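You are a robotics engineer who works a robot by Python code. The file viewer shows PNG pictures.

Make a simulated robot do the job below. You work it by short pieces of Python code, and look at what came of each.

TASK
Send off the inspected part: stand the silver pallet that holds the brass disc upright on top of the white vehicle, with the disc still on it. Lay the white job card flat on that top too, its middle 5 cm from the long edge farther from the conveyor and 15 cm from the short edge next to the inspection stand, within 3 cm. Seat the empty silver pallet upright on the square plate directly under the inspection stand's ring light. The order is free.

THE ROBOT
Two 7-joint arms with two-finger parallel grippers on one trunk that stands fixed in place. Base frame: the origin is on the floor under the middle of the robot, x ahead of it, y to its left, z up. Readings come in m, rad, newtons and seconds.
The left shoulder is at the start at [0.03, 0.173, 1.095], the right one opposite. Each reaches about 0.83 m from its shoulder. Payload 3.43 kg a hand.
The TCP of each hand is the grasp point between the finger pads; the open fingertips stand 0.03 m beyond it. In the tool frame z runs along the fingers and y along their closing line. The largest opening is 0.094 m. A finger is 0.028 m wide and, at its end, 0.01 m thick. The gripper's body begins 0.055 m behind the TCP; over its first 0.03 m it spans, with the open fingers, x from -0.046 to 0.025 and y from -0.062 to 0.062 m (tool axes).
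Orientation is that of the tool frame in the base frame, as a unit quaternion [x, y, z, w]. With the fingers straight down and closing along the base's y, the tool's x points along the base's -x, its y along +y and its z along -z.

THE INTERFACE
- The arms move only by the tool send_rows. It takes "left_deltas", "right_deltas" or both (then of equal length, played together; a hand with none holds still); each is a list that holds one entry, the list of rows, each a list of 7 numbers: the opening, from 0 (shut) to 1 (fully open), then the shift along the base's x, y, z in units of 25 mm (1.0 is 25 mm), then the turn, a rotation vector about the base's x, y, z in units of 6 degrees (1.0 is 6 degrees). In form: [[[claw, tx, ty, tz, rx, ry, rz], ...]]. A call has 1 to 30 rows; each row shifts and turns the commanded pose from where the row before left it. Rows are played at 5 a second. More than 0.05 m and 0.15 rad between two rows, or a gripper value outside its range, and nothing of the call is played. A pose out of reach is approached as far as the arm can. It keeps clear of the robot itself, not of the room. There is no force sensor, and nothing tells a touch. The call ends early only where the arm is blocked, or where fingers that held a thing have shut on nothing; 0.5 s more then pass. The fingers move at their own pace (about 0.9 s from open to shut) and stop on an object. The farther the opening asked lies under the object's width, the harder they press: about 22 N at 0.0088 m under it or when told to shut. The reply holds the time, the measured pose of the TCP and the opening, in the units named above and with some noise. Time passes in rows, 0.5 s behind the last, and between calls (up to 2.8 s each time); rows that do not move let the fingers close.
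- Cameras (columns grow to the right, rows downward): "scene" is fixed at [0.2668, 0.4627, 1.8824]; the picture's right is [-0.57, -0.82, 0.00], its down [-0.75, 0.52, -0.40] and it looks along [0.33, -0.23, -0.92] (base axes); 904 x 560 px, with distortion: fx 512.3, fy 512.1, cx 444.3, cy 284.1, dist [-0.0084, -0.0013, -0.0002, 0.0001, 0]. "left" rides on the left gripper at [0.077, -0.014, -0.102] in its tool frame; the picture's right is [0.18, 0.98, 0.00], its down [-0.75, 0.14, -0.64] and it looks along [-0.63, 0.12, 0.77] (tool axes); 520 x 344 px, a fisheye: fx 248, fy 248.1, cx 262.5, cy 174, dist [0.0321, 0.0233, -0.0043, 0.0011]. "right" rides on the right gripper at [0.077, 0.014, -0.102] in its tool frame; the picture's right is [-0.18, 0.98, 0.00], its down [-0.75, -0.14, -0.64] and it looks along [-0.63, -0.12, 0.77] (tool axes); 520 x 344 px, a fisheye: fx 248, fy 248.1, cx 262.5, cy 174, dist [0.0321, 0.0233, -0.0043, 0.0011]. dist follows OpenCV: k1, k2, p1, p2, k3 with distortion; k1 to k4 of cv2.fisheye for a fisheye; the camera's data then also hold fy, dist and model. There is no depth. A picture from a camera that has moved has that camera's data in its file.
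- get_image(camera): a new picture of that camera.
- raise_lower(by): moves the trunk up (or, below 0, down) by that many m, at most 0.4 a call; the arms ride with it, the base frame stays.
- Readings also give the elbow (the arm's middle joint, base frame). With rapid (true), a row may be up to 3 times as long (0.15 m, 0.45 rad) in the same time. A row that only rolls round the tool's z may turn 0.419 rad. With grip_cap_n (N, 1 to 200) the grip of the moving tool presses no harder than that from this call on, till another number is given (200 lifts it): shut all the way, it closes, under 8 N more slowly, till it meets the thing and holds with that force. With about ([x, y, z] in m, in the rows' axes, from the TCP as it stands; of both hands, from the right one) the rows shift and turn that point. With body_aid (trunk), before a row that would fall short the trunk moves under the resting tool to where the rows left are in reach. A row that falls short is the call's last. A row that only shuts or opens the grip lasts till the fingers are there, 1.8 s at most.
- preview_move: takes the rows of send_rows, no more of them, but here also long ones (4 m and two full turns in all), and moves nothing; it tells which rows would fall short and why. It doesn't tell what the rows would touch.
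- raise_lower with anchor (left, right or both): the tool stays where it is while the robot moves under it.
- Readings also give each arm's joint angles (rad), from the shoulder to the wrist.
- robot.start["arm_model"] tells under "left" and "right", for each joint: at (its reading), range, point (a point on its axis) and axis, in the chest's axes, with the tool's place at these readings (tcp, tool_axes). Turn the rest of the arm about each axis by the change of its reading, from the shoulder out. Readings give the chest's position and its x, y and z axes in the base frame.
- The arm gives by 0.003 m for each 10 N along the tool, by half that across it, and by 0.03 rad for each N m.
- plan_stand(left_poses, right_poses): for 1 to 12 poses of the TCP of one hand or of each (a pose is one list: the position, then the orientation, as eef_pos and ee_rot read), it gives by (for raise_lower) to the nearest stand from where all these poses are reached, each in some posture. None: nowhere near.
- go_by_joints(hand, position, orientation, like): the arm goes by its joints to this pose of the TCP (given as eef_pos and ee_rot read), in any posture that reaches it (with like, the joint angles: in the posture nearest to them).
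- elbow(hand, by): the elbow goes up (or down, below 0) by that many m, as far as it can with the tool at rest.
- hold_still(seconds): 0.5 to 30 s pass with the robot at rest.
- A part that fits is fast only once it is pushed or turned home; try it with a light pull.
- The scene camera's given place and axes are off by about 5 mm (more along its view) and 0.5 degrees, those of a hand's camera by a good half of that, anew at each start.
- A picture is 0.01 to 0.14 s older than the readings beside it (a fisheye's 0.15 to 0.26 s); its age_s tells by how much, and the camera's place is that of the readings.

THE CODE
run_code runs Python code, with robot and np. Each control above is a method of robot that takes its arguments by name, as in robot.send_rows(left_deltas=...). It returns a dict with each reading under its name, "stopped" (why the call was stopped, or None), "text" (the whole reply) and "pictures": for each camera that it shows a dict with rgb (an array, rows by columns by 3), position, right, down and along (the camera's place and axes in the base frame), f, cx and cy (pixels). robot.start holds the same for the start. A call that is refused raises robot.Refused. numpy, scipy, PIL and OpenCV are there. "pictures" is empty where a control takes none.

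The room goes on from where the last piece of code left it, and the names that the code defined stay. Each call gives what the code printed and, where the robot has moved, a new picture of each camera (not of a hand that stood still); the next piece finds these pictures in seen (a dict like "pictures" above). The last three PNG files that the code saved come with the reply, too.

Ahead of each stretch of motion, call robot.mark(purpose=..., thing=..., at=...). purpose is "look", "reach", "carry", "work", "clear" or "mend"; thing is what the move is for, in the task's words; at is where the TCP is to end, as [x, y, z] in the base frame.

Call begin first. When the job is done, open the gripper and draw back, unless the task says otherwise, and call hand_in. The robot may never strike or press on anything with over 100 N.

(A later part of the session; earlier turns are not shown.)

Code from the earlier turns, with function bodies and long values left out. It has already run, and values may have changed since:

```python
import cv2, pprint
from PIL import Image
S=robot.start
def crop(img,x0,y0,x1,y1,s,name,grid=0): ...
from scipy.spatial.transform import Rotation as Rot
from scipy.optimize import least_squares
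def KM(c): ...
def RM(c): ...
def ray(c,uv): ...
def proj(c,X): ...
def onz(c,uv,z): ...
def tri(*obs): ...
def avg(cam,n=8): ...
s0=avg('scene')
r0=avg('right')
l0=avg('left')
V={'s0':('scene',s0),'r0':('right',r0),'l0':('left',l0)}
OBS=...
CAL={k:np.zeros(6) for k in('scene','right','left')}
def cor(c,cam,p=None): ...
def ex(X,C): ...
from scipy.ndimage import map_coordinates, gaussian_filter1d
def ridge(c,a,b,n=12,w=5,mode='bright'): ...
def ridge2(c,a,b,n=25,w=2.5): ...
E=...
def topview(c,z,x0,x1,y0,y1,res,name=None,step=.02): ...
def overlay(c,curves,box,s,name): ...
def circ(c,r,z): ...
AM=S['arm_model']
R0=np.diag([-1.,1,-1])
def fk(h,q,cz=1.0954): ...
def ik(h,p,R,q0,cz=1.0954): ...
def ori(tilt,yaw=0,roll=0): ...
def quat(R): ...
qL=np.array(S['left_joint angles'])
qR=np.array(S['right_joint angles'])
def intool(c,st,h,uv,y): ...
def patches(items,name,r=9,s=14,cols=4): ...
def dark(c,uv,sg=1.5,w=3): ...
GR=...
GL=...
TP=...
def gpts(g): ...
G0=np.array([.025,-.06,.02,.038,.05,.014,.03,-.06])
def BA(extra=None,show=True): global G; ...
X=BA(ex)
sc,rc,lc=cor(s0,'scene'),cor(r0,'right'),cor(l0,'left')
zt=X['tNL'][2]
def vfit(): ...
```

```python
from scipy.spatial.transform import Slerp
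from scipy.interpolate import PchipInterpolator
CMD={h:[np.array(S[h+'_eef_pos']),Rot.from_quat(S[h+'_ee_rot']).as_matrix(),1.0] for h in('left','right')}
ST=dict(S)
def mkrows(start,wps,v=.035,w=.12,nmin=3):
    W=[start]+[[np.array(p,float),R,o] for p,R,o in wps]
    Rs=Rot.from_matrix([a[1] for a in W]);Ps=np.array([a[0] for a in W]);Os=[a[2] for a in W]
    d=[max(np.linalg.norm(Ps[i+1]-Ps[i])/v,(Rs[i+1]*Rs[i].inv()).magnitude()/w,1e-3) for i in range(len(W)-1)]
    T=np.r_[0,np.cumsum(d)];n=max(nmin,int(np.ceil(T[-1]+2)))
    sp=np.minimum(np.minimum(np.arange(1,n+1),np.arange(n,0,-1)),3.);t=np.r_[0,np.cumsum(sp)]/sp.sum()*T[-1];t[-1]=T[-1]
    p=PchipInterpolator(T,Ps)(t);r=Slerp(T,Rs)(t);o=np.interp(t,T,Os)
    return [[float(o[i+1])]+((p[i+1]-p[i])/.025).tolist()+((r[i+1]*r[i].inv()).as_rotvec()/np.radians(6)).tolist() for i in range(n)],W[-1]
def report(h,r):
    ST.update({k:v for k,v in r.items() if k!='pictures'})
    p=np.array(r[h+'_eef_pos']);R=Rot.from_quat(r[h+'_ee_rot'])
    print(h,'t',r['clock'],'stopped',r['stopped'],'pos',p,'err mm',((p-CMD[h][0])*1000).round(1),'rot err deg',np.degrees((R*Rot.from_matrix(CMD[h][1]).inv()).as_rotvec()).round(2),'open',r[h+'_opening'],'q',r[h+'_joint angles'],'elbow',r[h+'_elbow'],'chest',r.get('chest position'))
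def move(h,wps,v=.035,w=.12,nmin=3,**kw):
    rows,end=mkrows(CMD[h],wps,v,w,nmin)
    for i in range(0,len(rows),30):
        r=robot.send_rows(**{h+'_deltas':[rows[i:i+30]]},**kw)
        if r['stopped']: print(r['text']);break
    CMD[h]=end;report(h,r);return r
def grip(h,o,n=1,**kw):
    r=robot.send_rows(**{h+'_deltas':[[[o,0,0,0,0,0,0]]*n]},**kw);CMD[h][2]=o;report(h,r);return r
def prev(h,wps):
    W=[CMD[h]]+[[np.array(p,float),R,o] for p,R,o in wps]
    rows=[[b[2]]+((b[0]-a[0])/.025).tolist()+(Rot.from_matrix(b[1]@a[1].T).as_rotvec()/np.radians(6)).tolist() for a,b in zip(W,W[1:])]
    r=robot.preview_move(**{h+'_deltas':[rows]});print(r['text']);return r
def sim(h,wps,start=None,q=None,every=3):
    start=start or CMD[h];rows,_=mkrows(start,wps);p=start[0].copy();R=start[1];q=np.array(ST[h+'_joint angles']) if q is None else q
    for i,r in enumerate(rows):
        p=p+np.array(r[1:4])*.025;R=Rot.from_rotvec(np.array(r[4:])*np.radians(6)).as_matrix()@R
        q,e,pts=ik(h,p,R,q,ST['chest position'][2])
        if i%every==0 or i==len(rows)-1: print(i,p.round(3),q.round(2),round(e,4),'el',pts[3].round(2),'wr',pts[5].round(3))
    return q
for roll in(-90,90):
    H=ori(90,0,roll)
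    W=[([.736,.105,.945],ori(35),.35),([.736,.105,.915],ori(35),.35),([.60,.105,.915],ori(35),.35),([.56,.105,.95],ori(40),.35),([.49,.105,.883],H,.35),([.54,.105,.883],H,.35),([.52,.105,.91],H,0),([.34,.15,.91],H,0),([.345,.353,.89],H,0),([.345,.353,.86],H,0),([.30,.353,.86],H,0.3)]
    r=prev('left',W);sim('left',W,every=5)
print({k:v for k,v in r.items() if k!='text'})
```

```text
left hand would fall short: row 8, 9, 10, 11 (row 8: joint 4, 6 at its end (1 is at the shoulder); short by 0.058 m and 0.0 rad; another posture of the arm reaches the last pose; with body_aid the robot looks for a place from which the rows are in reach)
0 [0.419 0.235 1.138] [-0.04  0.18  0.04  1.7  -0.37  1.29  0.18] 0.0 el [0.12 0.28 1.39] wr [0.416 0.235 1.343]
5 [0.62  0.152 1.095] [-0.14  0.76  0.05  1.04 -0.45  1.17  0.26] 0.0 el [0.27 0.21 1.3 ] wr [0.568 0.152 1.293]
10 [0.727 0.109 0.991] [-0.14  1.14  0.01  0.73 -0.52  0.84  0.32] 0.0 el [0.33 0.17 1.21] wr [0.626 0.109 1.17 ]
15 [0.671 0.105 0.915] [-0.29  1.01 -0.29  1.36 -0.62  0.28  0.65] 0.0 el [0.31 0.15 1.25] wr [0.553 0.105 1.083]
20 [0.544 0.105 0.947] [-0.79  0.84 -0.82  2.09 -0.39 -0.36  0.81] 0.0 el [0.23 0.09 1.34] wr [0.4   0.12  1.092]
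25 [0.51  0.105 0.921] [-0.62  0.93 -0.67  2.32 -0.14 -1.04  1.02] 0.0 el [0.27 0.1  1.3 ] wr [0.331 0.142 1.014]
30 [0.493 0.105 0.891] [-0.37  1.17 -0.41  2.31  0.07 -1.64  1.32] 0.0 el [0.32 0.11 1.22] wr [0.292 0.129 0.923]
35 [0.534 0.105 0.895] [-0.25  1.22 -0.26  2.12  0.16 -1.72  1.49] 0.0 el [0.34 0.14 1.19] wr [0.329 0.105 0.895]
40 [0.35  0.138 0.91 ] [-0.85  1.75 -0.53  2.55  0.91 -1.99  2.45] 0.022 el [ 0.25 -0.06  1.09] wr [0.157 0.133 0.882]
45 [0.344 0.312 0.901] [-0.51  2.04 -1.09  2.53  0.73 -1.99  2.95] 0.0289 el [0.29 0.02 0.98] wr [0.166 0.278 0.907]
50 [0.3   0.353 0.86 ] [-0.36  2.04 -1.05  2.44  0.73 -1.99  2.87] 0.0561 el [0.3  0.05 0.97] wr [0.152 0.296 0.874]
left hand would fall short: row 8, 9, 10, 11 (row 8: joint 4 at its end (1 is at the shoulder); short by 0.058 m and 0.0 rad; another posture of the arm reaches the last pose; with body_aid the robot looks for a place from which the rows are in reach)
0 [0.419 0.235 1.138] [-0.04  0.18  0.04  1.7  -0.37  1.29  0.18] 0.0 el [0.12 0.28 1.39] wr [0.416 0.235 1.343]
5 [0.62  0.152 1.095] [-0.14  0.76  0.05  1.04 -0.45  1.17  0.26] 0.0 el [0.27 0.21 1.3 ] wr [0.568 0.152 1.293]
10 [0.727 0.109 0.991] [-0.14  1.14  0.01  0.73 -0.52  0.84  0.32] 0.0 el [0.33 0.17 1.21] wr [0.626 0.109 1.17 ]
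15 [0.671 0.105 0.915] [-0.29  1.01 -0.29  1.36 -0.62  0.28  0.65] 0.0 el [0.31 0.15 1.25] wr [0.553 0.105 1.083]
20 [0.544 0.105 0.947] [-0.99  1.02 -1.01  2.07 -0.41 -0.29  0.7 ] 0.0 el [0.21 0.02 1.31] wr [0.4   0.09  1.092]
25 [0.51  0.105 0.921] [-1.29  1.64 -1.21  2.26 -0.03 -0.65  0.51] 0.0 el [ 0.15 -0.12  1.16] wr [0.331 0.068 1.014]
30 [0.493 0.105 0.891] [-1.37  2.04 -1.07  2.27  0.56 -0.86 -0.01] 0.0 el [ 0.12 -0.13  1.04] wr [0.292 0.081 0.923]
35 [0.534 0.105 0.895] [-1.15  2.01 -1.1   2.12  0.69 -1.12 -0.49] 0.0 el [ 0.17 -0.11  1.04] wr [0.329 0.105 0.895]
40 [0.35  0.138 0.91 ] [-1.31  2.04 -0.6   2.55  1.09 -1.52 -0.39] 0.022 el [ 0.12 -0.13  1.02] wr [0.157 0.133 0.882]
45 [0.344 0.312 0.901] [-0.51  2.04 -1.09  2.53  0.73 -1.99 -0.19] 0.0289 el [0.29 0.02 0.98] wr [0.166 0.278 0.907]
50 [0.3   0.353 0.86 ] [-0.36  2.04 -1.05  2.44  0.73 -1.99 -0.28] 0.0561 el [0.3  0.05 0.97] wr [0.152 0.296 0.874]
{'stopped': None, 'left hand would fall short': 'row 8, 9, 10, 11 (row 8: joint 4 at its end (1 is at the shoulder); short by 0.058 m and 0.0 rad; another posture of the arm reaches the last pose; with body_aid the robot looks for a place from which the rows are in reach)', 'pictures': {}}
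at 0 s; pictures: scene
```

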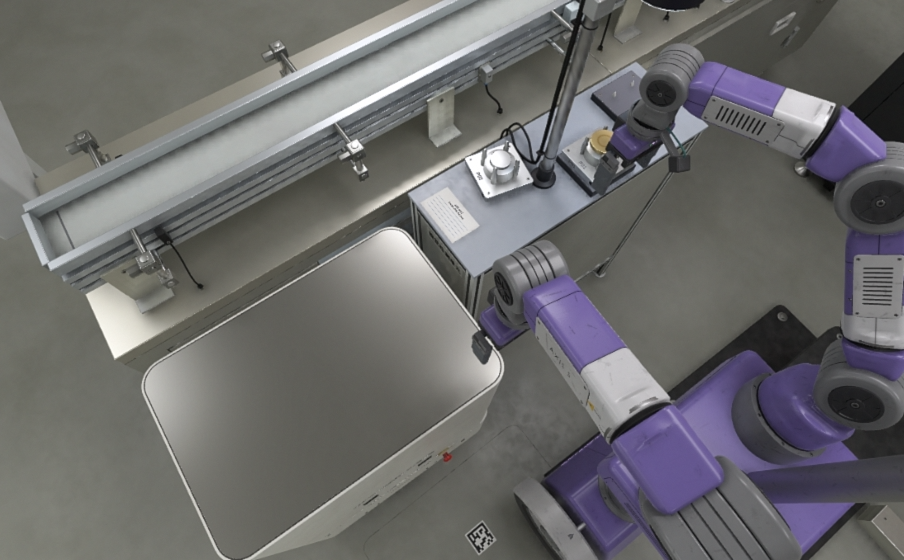

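```python
rng=np.random.default_rng(0)
def swivel(h,pts):
    s,e,w=pts[1],pts[3],pts[5];n=(w-s)/np.linalg.norm(w-s);u=np.array([0,0,1.])-n*n[2];u/=np.linalg.norm(u);v=np.cross(u,n)
    return np.degrees(np.arctan2((e-s)@v,(e-s)@u))
def iks(h,p,R,sw,q0,cz):
    def f(q):
        a,B,pts=fk(h,q,cz);return np.concatenate([(a-p)*100,Rot.from_matrix(B@R.T).as_rotvec()*30,[((swivel(h,pts)-sw+180)%360-180)*.2]])
    s=least_squares(f,q0);return s.x,fk(h,s.x,cz)[2]
lo,hi=np.array(AM['left']['range']).T
for cz in(1.0954,1.2,1.28):
  for p in([.49,.105,.883],[.54,.105,.883],[.345,.353,.86],[.30,.353,.86]):
    print('cz',cz,p)
    q=np.array([-0.25,1.22,-0.26,2.12,0.16,-1.72,1.49])
    for sw in(0,30,60,90,120):
        q,pts=iks('left',np.array(p),ori(90,0,-90),sw,q,cz);print('   ',sw,q.round(2),'margin %.2f'%np.min(np.minimum(q-lo,hi-q)),pts[3].round(2))
```

```text
cz 1.0954 [0.49, 0.105, 0.883]
    0 [-0.37  1.31 -0.35  2.22  0.28 -1.85  1.65] margin 0.16 [0.33 0.09 1.18]
    30 [ 0.09  1.24  0.05  2.22 -0.08 -1.89  1.14] margin 0.11 [0.35 0.22 1.15]
    60 [ 0.55  1.36  0.44  2.22 -0.41 -1.77  0.66] margin 0.23 [0.31 0.33 1.08]
    90 [ 0.92  1.61  0.74  2.22 -0.65 -1.52  0.24] margin 0.34 [0.24 0.39 0.97]
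    120 [ 1.23  1.95  0.94  2.22 -0.78 -1.2  -0.13] margin 0.11 [0.15 0.37 0.87]
cz 1.0954 [0.54, 0.105, 0.883]
    0 [-0.34  1.29 -0.36  2.07  0.22 -1.69  1.6 ] margin 0.32 [0.33 0.1  1.18]
    30 [ 0.11  1.23  0.08  2.07 -0.08 -1.72  1.13] margin 0.29 [0.34 0.23 1.16]
    60 [ 0.54  1.35  0.5   2.07 -0.37 -1.61  0.68] margin 0.40 [0.31 0.33 1.08]
    90 [ 0.88  1.62  0.83  2.07 -0.59 -1.39  0.27] margin 0.44 [0.25 0.38 0.98]
    120 [ 1.14  1.98  1.06  2.07 -0.71 -1.11 -0.12] margin 0.08 [0.18 0.36 0.88]
cz 1.0954 [0.345, 0.353, 0.86]
    0 [ 0.94  1.04 -0.21  2.31 -1.08 -1.82  1.13] margin 0.18 [0.2  0.45 1.14]
    30 [ 1.47  1.06  0.31  2.31 -1.26 -1.37  0.94] margin 0.25 [0.07 0.5  1.11]
    60 [ 1.91  1.29  0.73  2.31 -1.38 -0.89  0.81] margin 0.25 [-0.05  0.48  1.05]
    90 [ 2.21  1.65  1.01  2.31 -1.46 -0.4   0.69] margin 0.05 [-0.14  0.42  0.96]
    120 [ 2.42  2.06  1.2   2.31 -1.73  0.09  0.78] margin -0.17 [-0.16  0.31  0.87]
cz 1.0954 [0.3, 0.353, 0.86]
    0 [ 1.17  1.03 -0.14  2.36 -1.28 -1.76  1.02] margin 0.21 [0.14 0.48 1.13]
    30 [ 1.71  1.09  0.37  2.36 -1.44 -1.27  0.92] margin 0.21 [0.   0.5  1.11]
    60 [ 2.13  1.34  0.76  2.36 -1.58 -0.77  0.88] margin 0.13 [-0.12  0.46  1.04]
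    90 [ 2.42  1.7   1.01  2.36 -1.89 -0.28  1.04] margin -0.17 [-0.19  0.37  0.96]
    120 [ 2.64  2.12  1.18  2.36 -1.21  0.26  0.23] margin -0.39 [-0.19  0.26  0.87]
cz 1.2 [0.49, 0.105, 0.883]
    0 [-0.26  1.62 -0.34  1.93  0.28 -1.88  1.66] margin 0.13 [0.34 0.09 1.18]
    30 [ 0.14  1.55 -0.02  1.93 -0.15 -1.91  1.19] margin 0.10 [0.35 0.21 1.16]
    60 [ 0.55  1.61  0.3   1.93 -0.55 -1.75  0.76] margin 0.26 [0.31 0.31 1.1 ]
    90 [ 0.93  1.79  0.58  1.93 -0.84 -1.47  0.42] margin 0.27 [0.23 0.36 1.03]
    120 [ 1.27  2.05  0.78  1.93 -1.05 -1.1   0.15] margin 0.01 [0.14 0.36 0.95]
cz 1.2 [0.54, 0.105, 0.883]
    0 [-0.23  1.59 -0.34  1.78  0.23 -1.72  1.61] margin 0.28 [0.35 0.1  1.18]
    30 [ 0.16  1.53  0.01  1.78 -0.16 -1.74  1.18] margin 0.27 [0.35 0.21 1.16]
    60 [ 0.54  1.6   0.37  1.78 -0.51 -1.6   0.78] margin 0.41 [0.31 0.3  1.11]
    90 [ 0.88  1.8   0.67  1.78 -0.79 -1.34  0.45] margin 0.26 [0.24 0.35 1.03]
    120 [ 1.18  2.08  0.91  1.78 -1.   -1.01  0.17] margin -0.02 [0.16 0.34 0.95]
cz 1.2 [0.345, 0.353, 0.86]
    0 [ 1.01  1.35 -0.18  1.98 -1.07 -1.82  1.14] margin 0.19 [0.2  0.45 1.14]
    30 [ 1.44  1.36  0.22  1.98 -1.35 -1.4   0.99] margin 0.58 [0.08 0.48 1.12]
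    60 [ 1.83  1.53  0.59  1.98 -1.6  -0.95  0.94] margin 0.42 [-0.03  0.47  1.08]
    90 [ 2.14  1.81  0.87  1.98 -1.98 -0.51  1.09] margin 0.11 [-0.11  0.4   1.01]
    120 [ 2.4   2.16  1.08  1.98 -3.31 -0.25  2.2 ] margin -0.44 [-0.14  0.29  0.95]
cz 1.2 [0.3, 0.353, 0.86]
    0 [ 1.22  1.34 -0.12  2.02 -1.27 -1.75  1.04] margin 0.26 [0.14 0.47 1.13]
    30 [ 1.65  1.38  0.28  2.02 -1.53 -1.3   0.97] margin 0.54 [0.01 0.49 1.12]
    60 [ 2.04  1.57  0.62  2.02 -1.81 -0.85  1.02] margin 0.22 [-0.1   0.44  1.07]
    90 [ 2.35  1.86  0.88  2.02 -2.38 -0.44  1.39] margin -0.10 [-0.16  0.36  1.01]
    120 [ 2.62  2.22  1.07  2.02 -3.73 -0.39  2.57] margin -0.87 [-0.17  0.24  0.95]
cz 1.28 [0.49, 0.105, 0.883]
    0 [-0.18  1.85 -0.35  1.63  0.27 -1.83  1.64] margin 0.18 [0.33 0.09 1.18]
    30 [ 0.19  1.78 -0.07  1.63 -0.18 -1.85  1.24] margin 0.16 [0.33 0.2  1.16]
    60 [ 0.56  1.81  0.23  1.63 -0.61 -1.69  0.87] margin 0.25 [0.29 0.28 1.12]
    90 [ 0.92  1.94  0.5   1.63 -0.95 -1.42  0.59] margin 0.12 [0.22 0.33 1.07]
    120 [ 1.26  2.15  0.72  1.63 -1.24 -1.07  0.4 ] margin -0.09 [0.13 0.33 1.01]
cz 1.28 [0.54, 0.105, 0.883]
    0 [-0.14  1.83 -0.35  1.48  0.22 -1.68  1.59] margin 0.23 [0.33 0.11 1.18]
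    30 [ 0.2   1.77 -0.03  1.48 -0.19 -1.68  1.23] margin 0.29 [0.33 0.2  1.17]
    60 [ 0.54  1.81  0.3   1.48 -0.59 -1.54  0.89] margin 0.25 [0.3  0.28 1.13]
    90 [ 0.86  1.96  0.6   1.48 -0.92 -1.29  0.62] margin 0.10 [0.23 0.32 1.07]
    120 [ 1.15  2.19  0.86  1.48 -1.22 -0.97  0.43] margin -0.13 [0.16 0.31 1.01]
cz 1.28 [0.345, 0.353, 0.86]
    0 [ 1.05  1.58 -0.18  1.67 -1.06 -1.78  1.22] margin 0.23 [0.18 0.43 1.15]
    30 [ 1.42  1.58  0.19  1.67 -1.4  -1.4   1.08] margin 0.48 [0.08 0.46 1.13]
    60 [ 1.77  1.71  0.53  1.67 -1.74 -1.    1.08] margin 0.35 [-0.01  0.44  1.1 ]
    90 [ 2.07  1.95  0.82  1.67 -2.24 -0.64  1.31] margin 0.11 [-0.09  0.38  1.06]
    120 [ 2.32  2.25  1.07  1.67 -3.19 -0.46  2.01] margin -0.33 [-0.11  0.28  1.01]
cz 1.28 [0.3, 0.353, 0.86]
    0 [ 1.24  1.57 -0.12  1.71 -1.26 -1.72  1.13] margin 0.28 [0.13 0.45 1.14]
    30 [ 1.62  1.6   0.24  1.71 -1.59 -1.32  1.07] margin 0.46 [0.02 0.46 1.13]
    60 [ 1.97  1.75  0.57  1.71 -1.96 -0.92  1.16] margin 0.28 [-0.07  0.42  1.1 ]
    90 [ 2.27  1.99  0.84  1.71 -2.57 -0.61  1.53] margin -0.02 [-0.13  0.34  1.05]
    120 [ 2.53  2.31  1.06  1.71 -3.53 -0.57  2.27] margin -0.66 [-0.14  0.24  1.01]
at 0 s; pictures: none, as the robot has not moved
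```

```python
H=ori(90,0,-90)
W=[([.736,.105,.945],ori(35),.35),([.736,.105,.915],ori(35),.35),([.60,.105,.915],ori(35),.35),([.56,.105,.95],ori(40),.35),([.49,.105,.883],H,.35),([.54,.105,.883],H,.35),([.52,.105,.895],H,0),([.45,.12,.895],H,0),([.41,.16,.895],H,0),([.385,.25,.895],H,0),([.345,.353,.88],H,0),([.345,.353,.86],H,0),([.31,.353,.86],H,0.3)]
r=prev('left',W)
W=[([.50,-.2,1.06],ori(25),1),([.58,-.257,1.0],ori(48),1),([.65,-.257,.955],ori(48),1),([.65,-.257,1.0],ori(48),0),([.53,-.24,1.0],ori(48),0),([.53,0,1.0],ori(48,20),0),([.6,.3,.97],ori(48,40),0),([.6,.3,.91],ori(48,40),0),([.53,.24,.98],ori(48,40),0),([.6,0,1.0],ori(48,-12),0),([.76,-.05,.935],ori(48,-12),0),([.76,-.03,.98],ori(48,-12),0),([.56,-.02,.98],ori(48,-12),0),([.56,-.257,.98],ori(48,0),0),([.65,-.257,.955],ori(48,0),0)]
r=prev('right',W)
```

```text
every row is in reach
right hand would fall short: row 9, 10 (row 9: the arm would meet the other arm; short by 0.057 m and 0.0 rad; another posture of the arm reaches the last pose; with body_aid the robot looks for a place from which the rows are in reach)
at 0 s; pictures: scene
```

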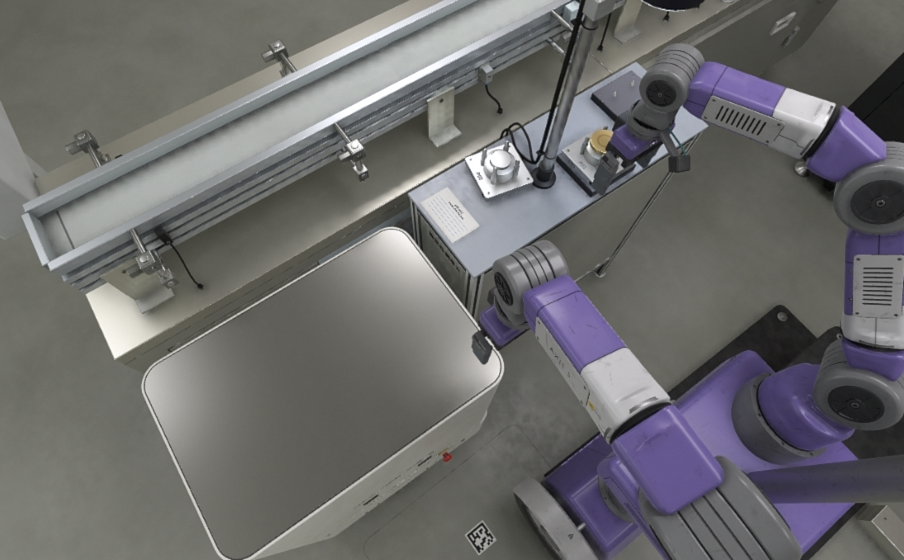

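```python
robot.mark(purpose='reach',thing='white job card',at=[.736,.105,.915])
r=move('left',[([.68,.12,1.02],ori(31),.4),([.736,.105,.94],ori(35),.35)])
l1=avg('left');s1=avg('scene');ST1=dict(ST)
crop(l1['rgb'],0,0,520,260,3,'a.png',20)
```

```text
left t 3.5 stopped None pos [0.7365 0.1025 0.9394] err mm [ 0.5 -2.5 -0.6] rot err deg [-0.11 -0.02 -0.03] open 0.0346 q [-0.138, 1.176, -0.045, 0.871, -0.611, 0.583, 0.452] elbow [0.3361, 0.1649, 1.194] chest [0.0002, 0.0004, 1.0954]
at 4 s; pictures: scene, left, a.png
```

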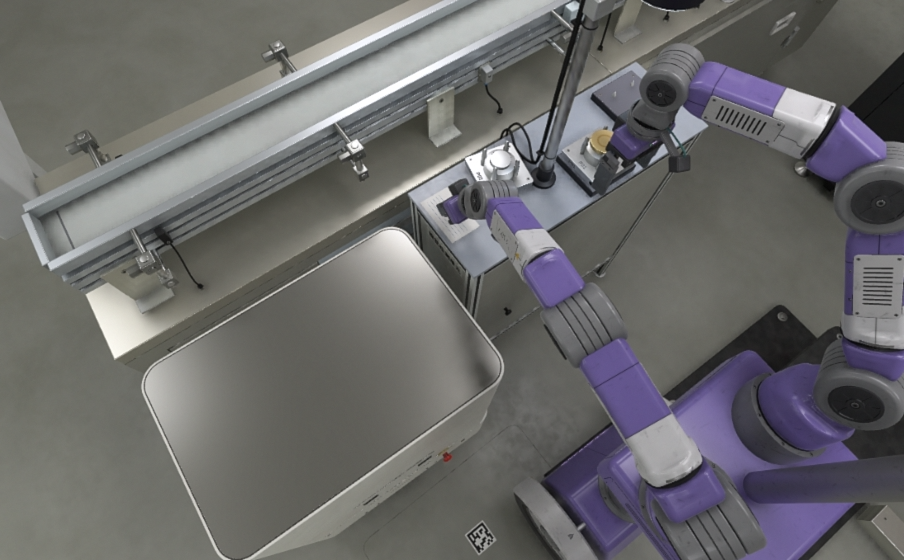

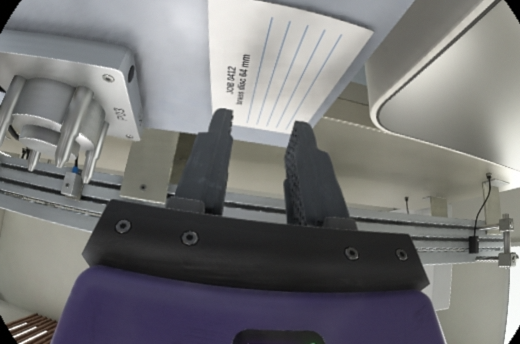

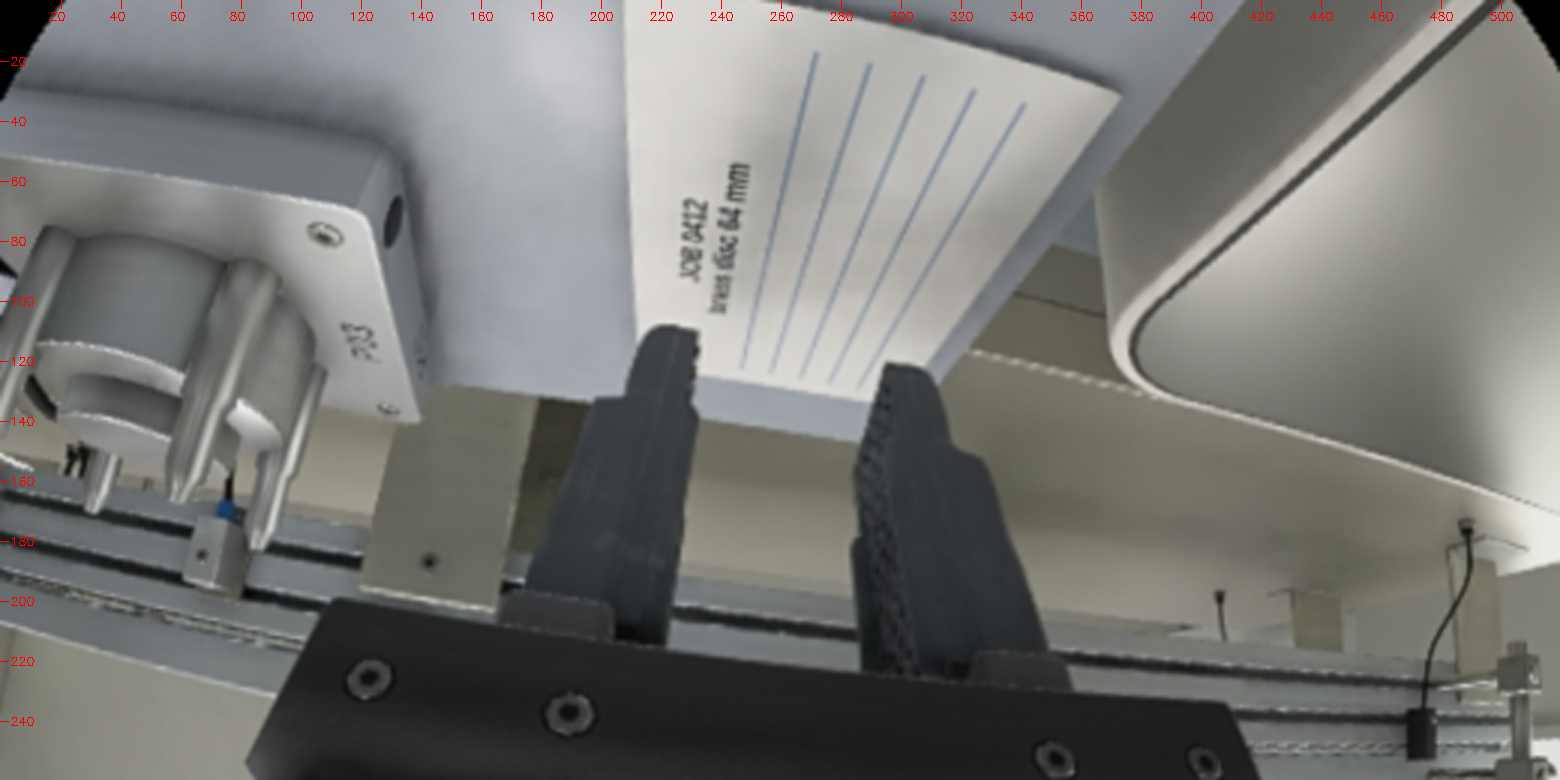

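```python
print('fk',fk('left',ST['left_joint angles'])[0])
R=Rot.from_quat(ST['left_ee_rot']).as_matrix();print('cam in tool',R.T@(l1['position']-ST['left_eef_pos']),TP['left'][1].T@(l0['position']-TP['left'][0]))
V['l1']=('left',l1)
OBS['cNL']['l1']=(373.5,31.2);OBS['eFL']['l1']=(129,136);OBS['eNL']={'s0':(488.2,192.5),'l1':(107.7,77.5)}
def ex(X,C):
    z=X['tNL'][2]
    return [(X[n][2]-z)/.001 for n in('tNR','bNL','bFL')]+[(X['cNL'][2]-z-.0005)/.0005]+[(X['eNR'][2]-X[n][2])/.0005 for n in('eFL','eFR','eNL')]+[(X['pFL'][2]-X['pNL'][2])/.0005,(X['footR'][2]-.008)/.006,(X['footL'][2]-.008)/.006]
c=cor(l1,'left')
for z in(.881,.883,.885): print(z,[onz(c,u,z)[:2] for u in[(207.7,10),(211.7,110),(373.5,31.2),(309,122),(405,10),(324,115)]])
print([onz(c,u,.901) for u in[(107.7,77.5),(129,136)]])
X=BA(ex)
patches([(l1,u) for u in[(373.5,31.2),(129,136),(107.7,77.5),(300,9)]],'a.png')
```

```text
fk [0.7356 0.103  0.9392]
cam in tool [ 0.0796 -0.0145 -0.1004] [ 0.0795 -0.0165 -0.0996]
0.881 [array([0.6943, 0.0672]), array([0.795 , 0.0673]), array([0.6844, 0.1459]), array([0.7878, 0.1473]), array([0.6668, 0.1525]), array([0.7722, 0.1543])]
0.883 [array([0.6927, 0.0677]), array([0.7913, 0.0678]), array([0.6829, 0.1448]), array([0.7843, 0.1462]), array([0.6657, 0.1512]), array([0.7689, 0.153 ])]
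0.885 [array([0.691 , 0.0682]), array([0.7875, 0.0683]), array([0.6815, 0.1436]), array([0.7807, 0.145 ]), array([0.6646, 0.1499]), array([0.7657, 0.1517])]
[array([0.7316, 0.0086, 0.901 ]), array([ 0.8284, -0.0116,  0.901 ])]
G [ 0.0248 -0.0666  0.0225  0.041   0.0495  0.0141  0.0301 -0.0666]
scene [ 0.0015  0.0079 -0.007  -0.0051  0.008   0.0016]
right [-0.0021  0.002   0.0002 -0.0008  0.008  -0.0081]
left [ 0.0021  0.0027 -0.0014 -0.0031  0.0061  0.0012]
left [-0.2 -0.1  0.3 -0.2  0.1  0.1 -0.2  0.3 -0.  -0.1  0.4 -1.1  0.1  0.3 -0.1  0.6] cam in tool [ 0.0787 -0.0142 -0.1024]
right [ 0.   0.3 -0.1  0.3  0.1 -0.1 -0.1 -0.4 -0.2  0.   0.1  1.1 -0.  -0.  -0.1 -0.6] cam in tool [ 0.0782  0.0129 -0.1027]
tNL [0.5878 0.1521 0.8829] [ 0.3  0.5  0.2  0.1 -0.3  0.5]
tNR [ 0.5898 -0.5685  0.8829] [ 0.   0.1 -0.   0.1]
cNL [0.6816 0.1444 0.8836] [-0.2 -0.4 -0.  -0.3  0.5  0.4 -0.1 -0.2]
eNR [ 0.7116 -0.0905  0.9007] [ 0.1  0.  -0.1  0.1  0.3 -0.1]
eFL [ 0.8305 -0.013   0.9006] [-0.1  0.1 -0.  -0.1 -0.1  0.1]
eFR [ 0.8102 -0.1112  0.9007] [-0.2  0.2 -0.2  0. ]
pFL [ 0.7121 -0.2062  0.9208] [ 0.1 -0.3  0.2 -0.2 -0.  -0. ]
pNL [ 0.6109 -0.2065  0.9208] [ 0.1  0.3 -0.1 -0.5]
pside [ 0.6163 -0.1935  0.913 ] [0.4 0.1 0.3 0.2]
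bNL [ 0.5978 -0.1885  0.8829] [-0.2  0.2  0.   0.2 -0.2 -0.3]
bFL [ 0.7243 -0.1886  0.8829] [-0.1 -0.2 -0.2 -0.6 -0.   0.6]
footR [ 0.6019 -0.5516  0.007 ] [ 0.  -0.2  0.3  0.  -0.1 -0.2]
knob [0.5785 0.0011 0.4517] [ 0.1  0.2 -0.1 -0.2]
footL [0.5989 0.1319 0.0081] [ 0.   0.1  0.  -0.1]
red [0.3534 0.3791 0.2943] [-0.  -0.   0.  -0.1]
plug [ 0.987  -0.5917  0.8116] [0.1 0.  0.1 0.1]
eNL [0.7321 0.0075 0.9006] [ 0.   0.1 -0.   0.1]
at 4 s; pictures: a.png
```

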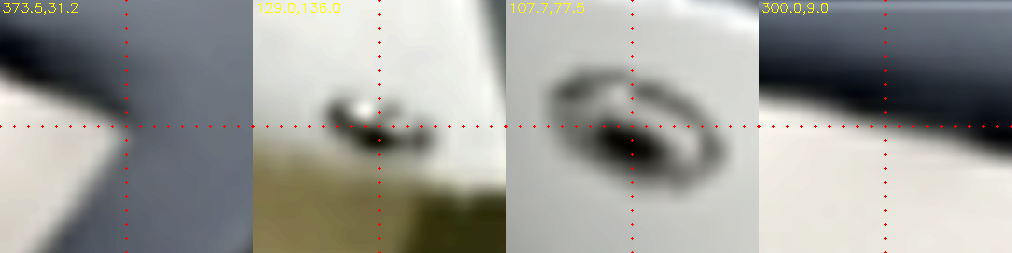

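```python
r=move('left',[([.737,.108,.915],ori(35),.35)],v=.008)
l2=avg('left');print('fk',fk('left',ST['left_joint angles'])[0],l2['position']-l1['position'])
crop(l2['rgb'],130,0,400,180,5,'a.png',20)
```

```text
left t 5.0 stopped None pos [0.7364 0.1062 0.9142] err mm [-0.6 -1.8 -0.8] rot err deg [-0.11 -0.02 -0.03] open 0.0346 q [-0.122, 1.213, -0.056, 0.867, -0.614, 0.541, 0.457] elbow [0.3417, 0.1682, 1.1848] chest [0.0002, 0.0005, 1.0954]
fk [0.7368 0.1071 0.9159] [ 0.0006  0.0033 -0.0239]
at 5 s; pictures: scene, left, a.png
```

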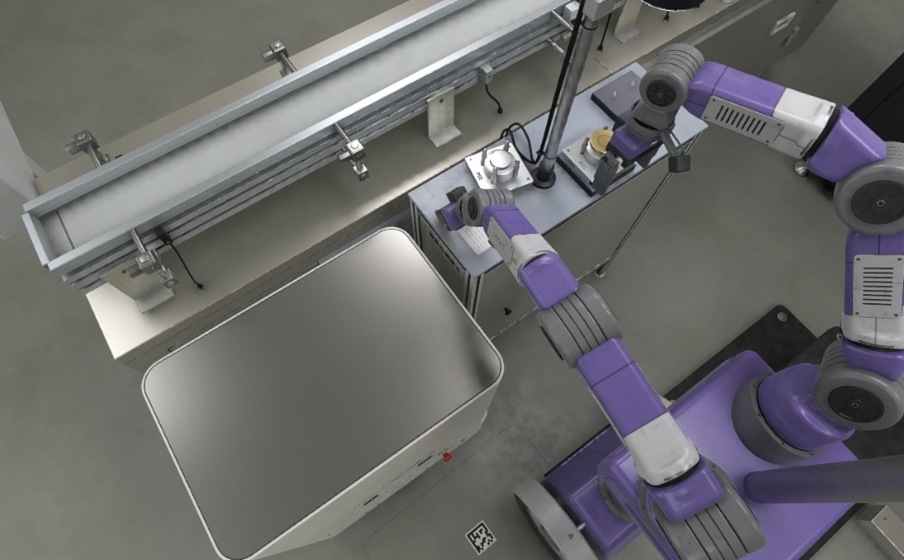

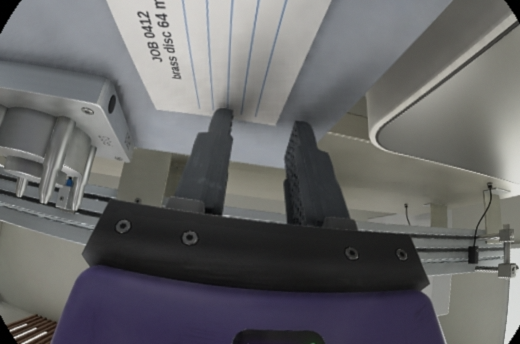

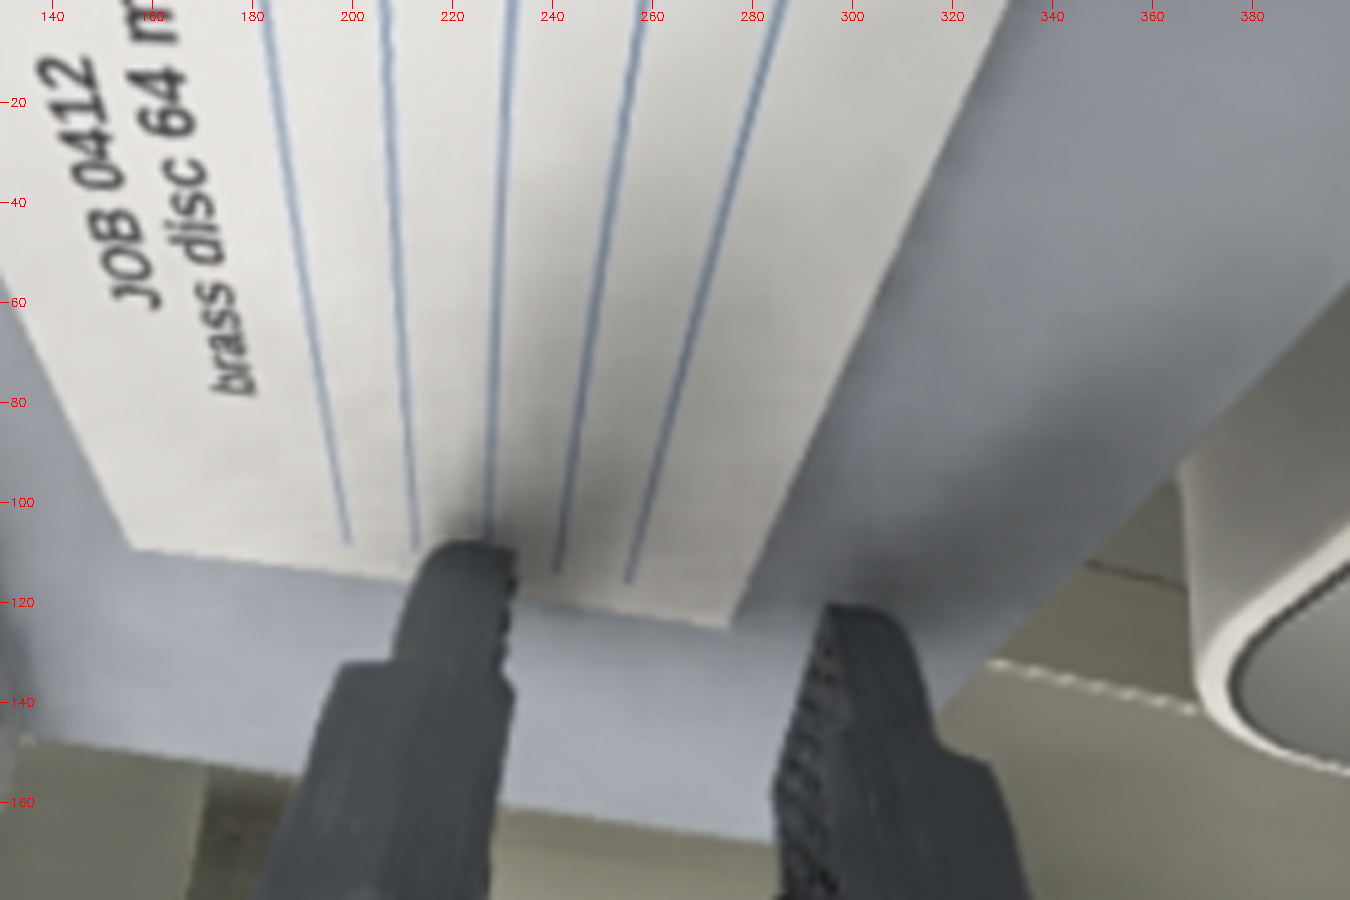

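```python
s2=avg('scene');r2=avg('right')
c=cor(l2,'left');sc=cor(s2,'scene')
for z in(.882,.8836,.885): print(z,[onz(c,u,z)[:2] for u in[(156,109.3),(275.5,125.3),(130,55),(331,1)]], 'table edge',[onz(c,u,z)[:2] for u in[(399,56),(320,138),(140,147.5),(283,168)]])
print('finger',[onz(c,u,.8836) for u in[(232,109),(295.3,120.7)]])
crop(s2['rgb'],400,130,560,290,7,'a.png',10)
crop(r2['rgb'],250,60,460,230,6,'b.png',10)
d=np.abs(s2['rgb'].astype(int)-s0['rgb']).clip(0,63)*4;Image.fromarray(d.astype(np.uint8)).save('c.png')
```

```text
0.882 [array([0.7578, 0.038 ]), array([0.7564, 0.1174]), array([0.7037, 0.0372]), array([0.6598, 0.1158])] table edge [array([0.6733, 0.1511]), array([0.7633, 0.1509]), array([ 0.8457, -0.0018]), array([0.8458, 0.144 ])]
0.8836 [array([0.7547, 0.0392]), array([0.7533, 0.1169]), array([0.7017, 0.0384]), array([0.6587, 0.1153])] table edge [array([0.6719, 0.1499]), array([0.76  , 0.1497]), array([0.8406, 0.0003]), array([0.8407, 0.1429])]
0.885 [array([0.7519, 0.0403]), array([0.7505, 0.1165]), array([0.7   , 0.0395]), array([0.6578, 0.1149])] table edge [array([0.6708, 0.1488]), array([0.7571, 0.1486]), array([0.8362, 0.0021]), array([0.8362, 0.142 ])]
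finger [array([0.7414, 0.0886, 0.8836]), array([0.7426, 0.1269, 0.8836])]
at 5 s; pictures: a.png, b.png, c.png
```

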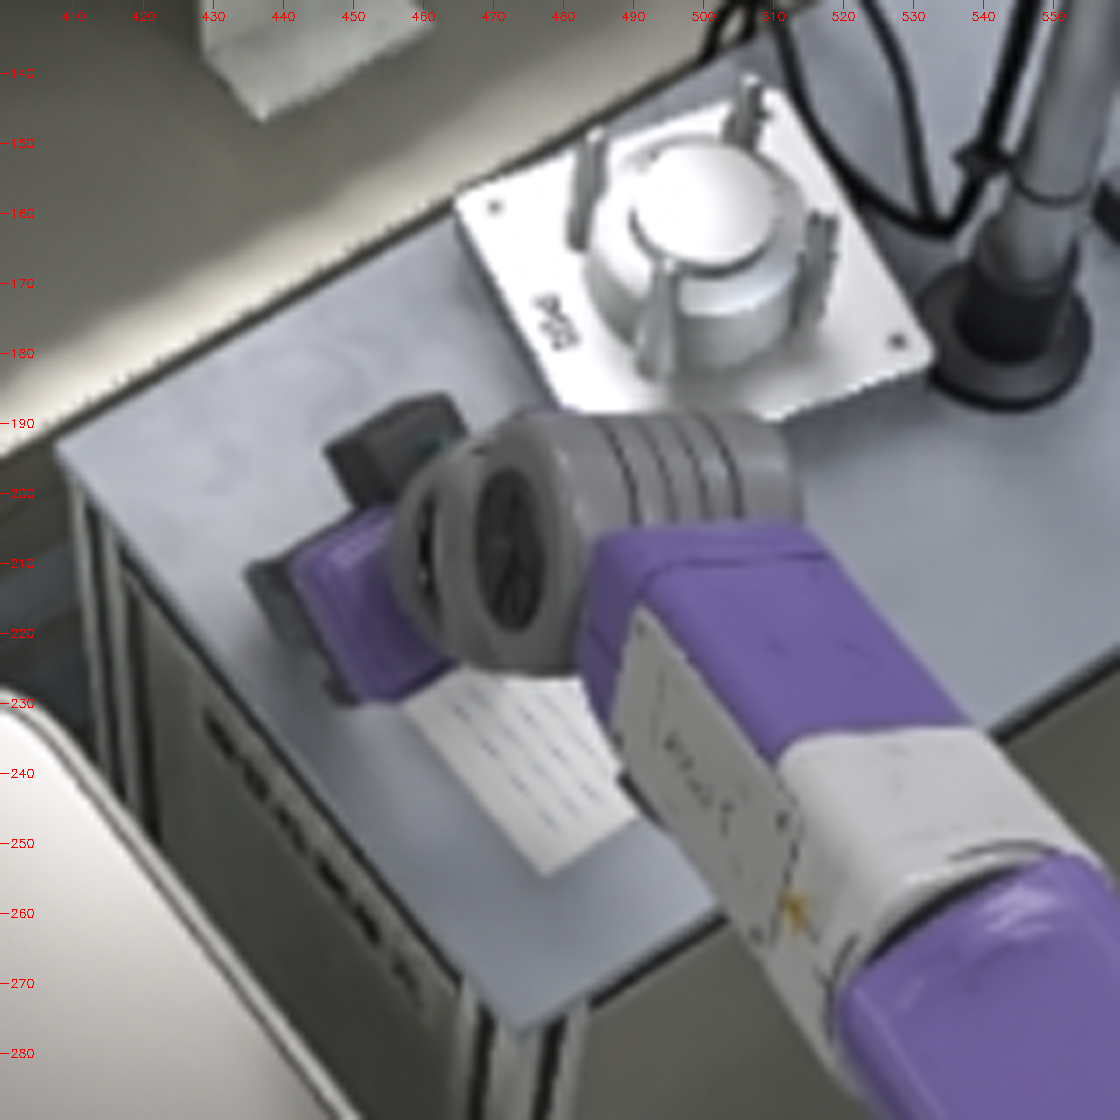

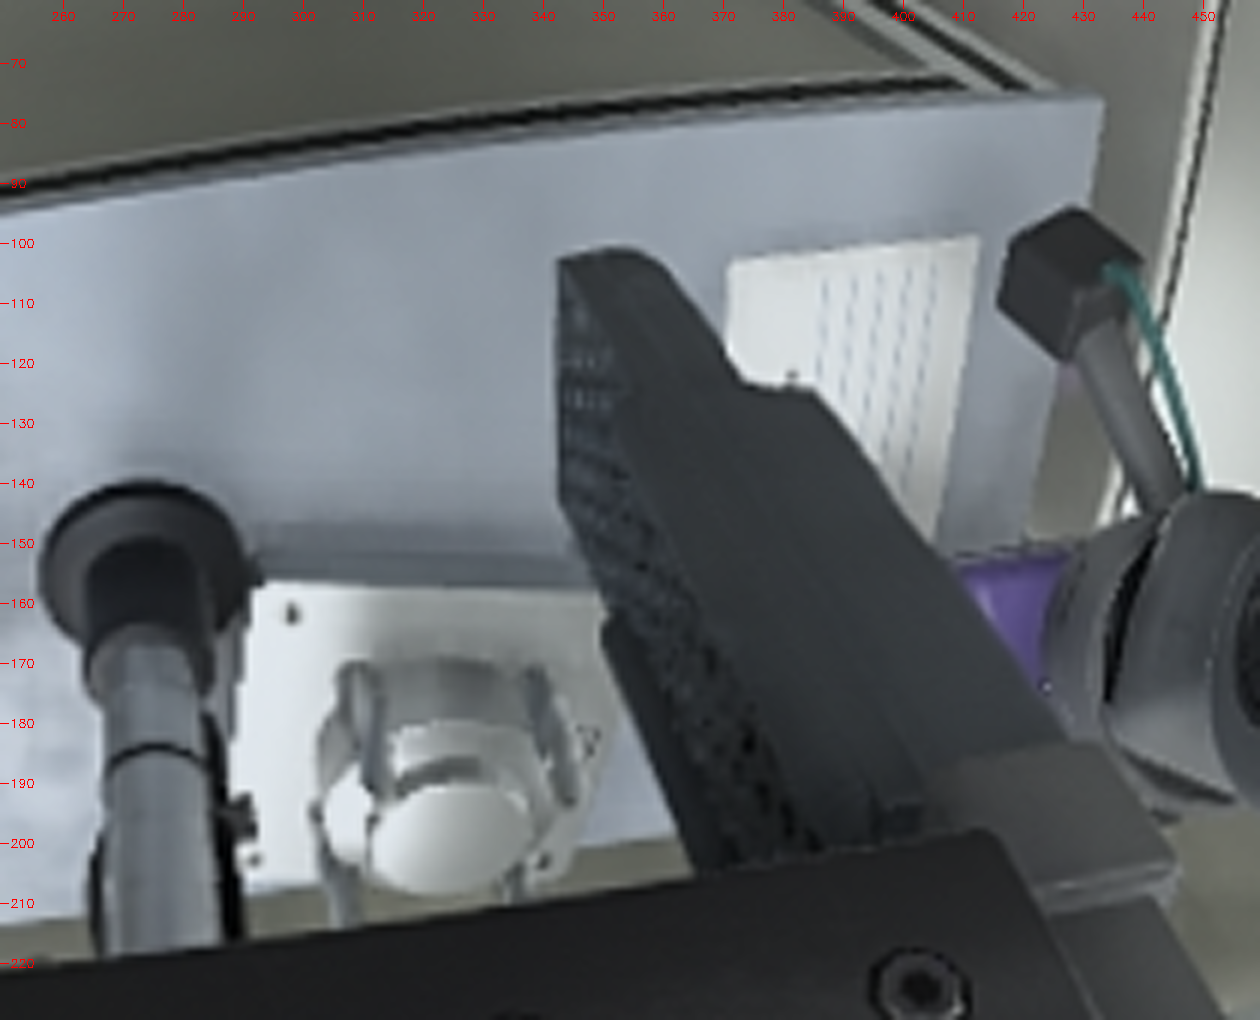

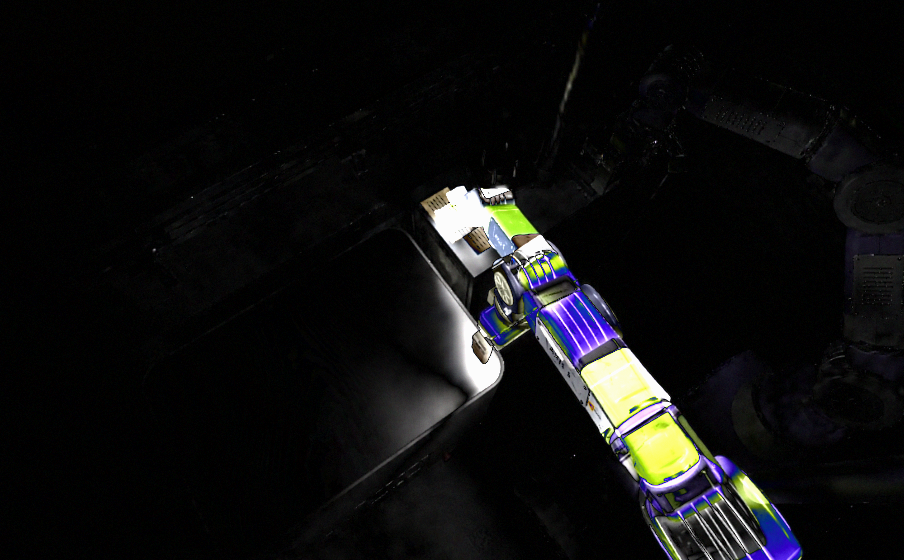

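```python
robot.mark(purpose='mend',thing='white job card',at=[.692,.078,.915])
r=move('left',[([.735,.107,.925],ori(35),.35),([.715,.093,.931],ori(35),.35),([.694,.080,.925],ori(35),.35),([.692,.079,.915],ori(35),.35)],v=.012)
l3=avg('left');print('fk',fk('left',ST['left_joint angles'])[0],l3['position']-l2['position'])
crop(l3['rgb'],100,0,430,200,4,'a.png',20)
```

```text
left t 6.9 stopped None pos [0.6911 0.0783 0.916 ] err mm [-0.9 -0.7  1. ] rot err deg [-0.14 -0.02  0.07] open 0.0346 q [-0.271, 1.086, -0.209, 1.197, -0.66, 0.379, 0.674] elbow [0.3239, 0.1459, 1.2329] chest [0.0003, 0.0004, 1.0954]
fk [0.6922 0.0777 0.9172] [-0.0445 -0.0285  0.0018]
at 7 s; pictures: scene, left, a.png
```

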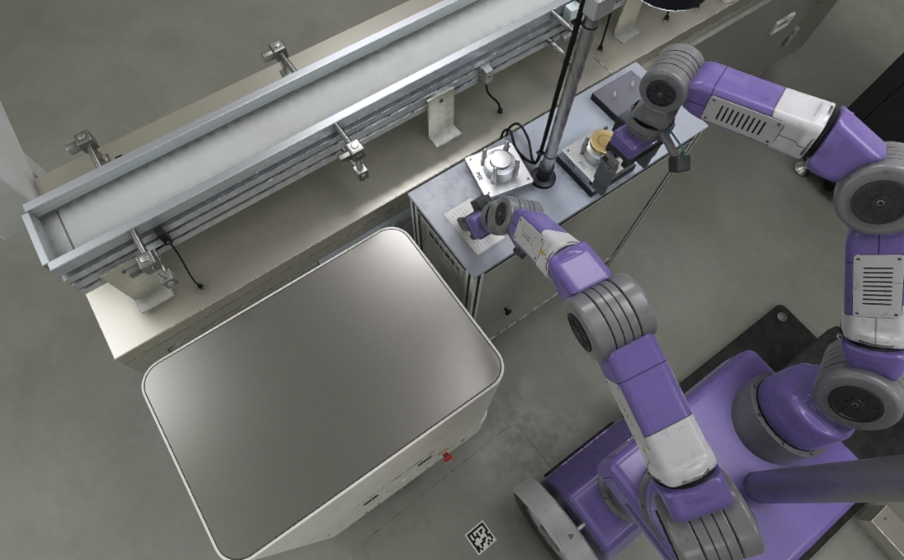

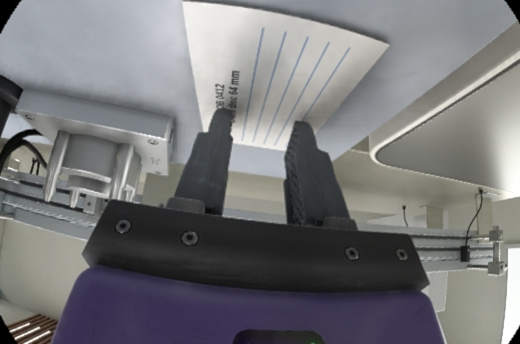

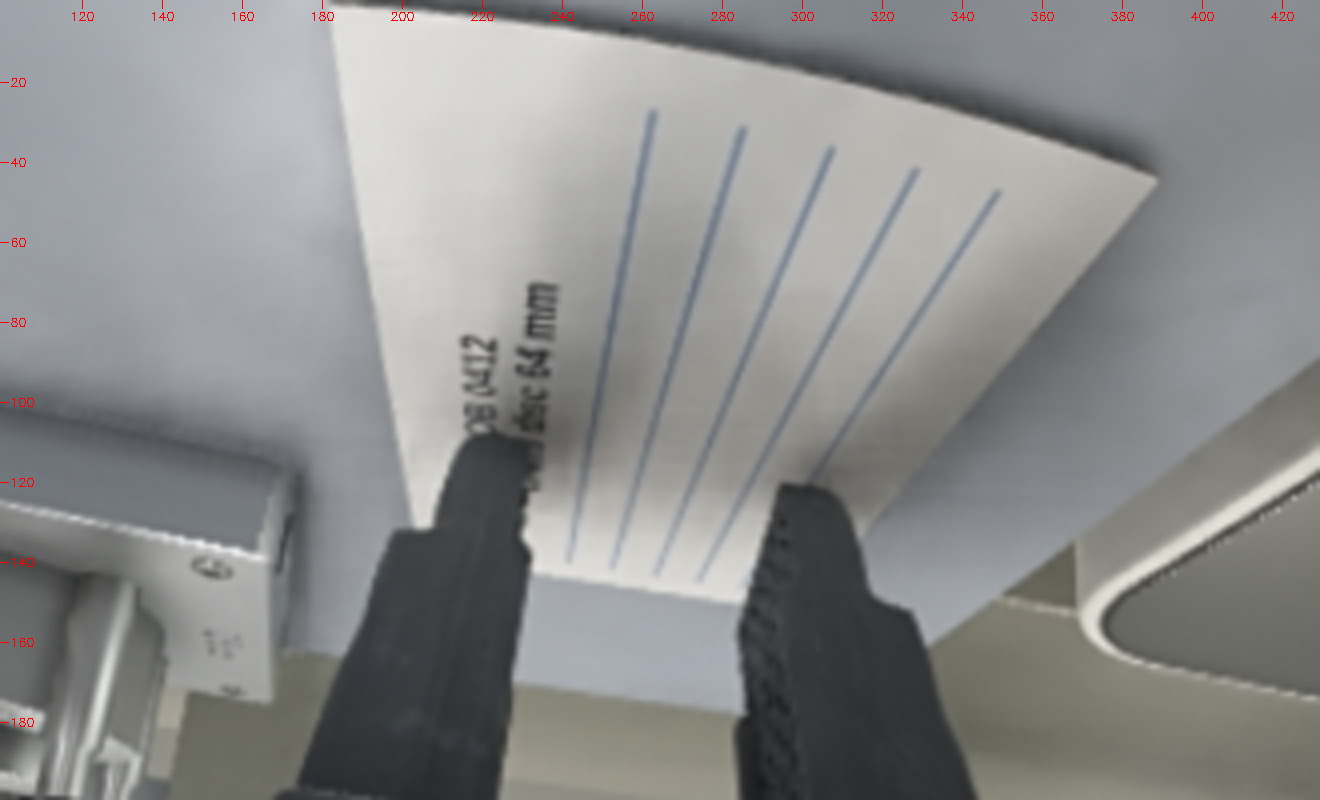

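```python
c=cor(l3,'left')
for z in(.8836,.885): print(z,[onz(c,u,z)[:2] for u in[(182.5,1.3),(389,44.3),(250,145)]])
robot.mark(purpose='work',thing='white job card',at=[.613,.079,.914])
r=move('left',[([.688,.079,.914],ori(35),.35),([.613,.079,.914],ori(35),.35)],v=.012)
l4=avg('left');r4=avg('right');s4=avg('scene');print('fk',fk('left',ST['left_joint angles'])[0],l4['position']-l3['position'])
crop(l4['rgb'],0,0,520,200,3,'a.png',20)
crop(r4['rgb'],300,30,460,150,7,'b.png',10)
```

```text
0.8836 [array([0.6265, 0.0386]), array([0.6252, 0.1155]), array([0.7541, 0.0771])]
0.885 [array([0.6254, 0.0391]), array([0.6241, 0.1146]), array([0.7506, 0.0769])]
left t 9.1 stopped None pos [0.6131 0.0776 0.9154] err mm [ 0.1 -1.4  1.4] rot err deg [-0.03 -0.28  0.11] open 0.0346 q [-0.532, 0.951, -0.503, 1.646, -0.682, 0.106, 0.887] elbow [0.2823, 0.1097, 1.2894] chest [0.0, 0.0005, 1.0954]
fk [0.6126 0.0781 0.9161] [-0.0791 -0.0002 -0.0022]
at 9 s; pictures: scene, left, a.png, b.png
```

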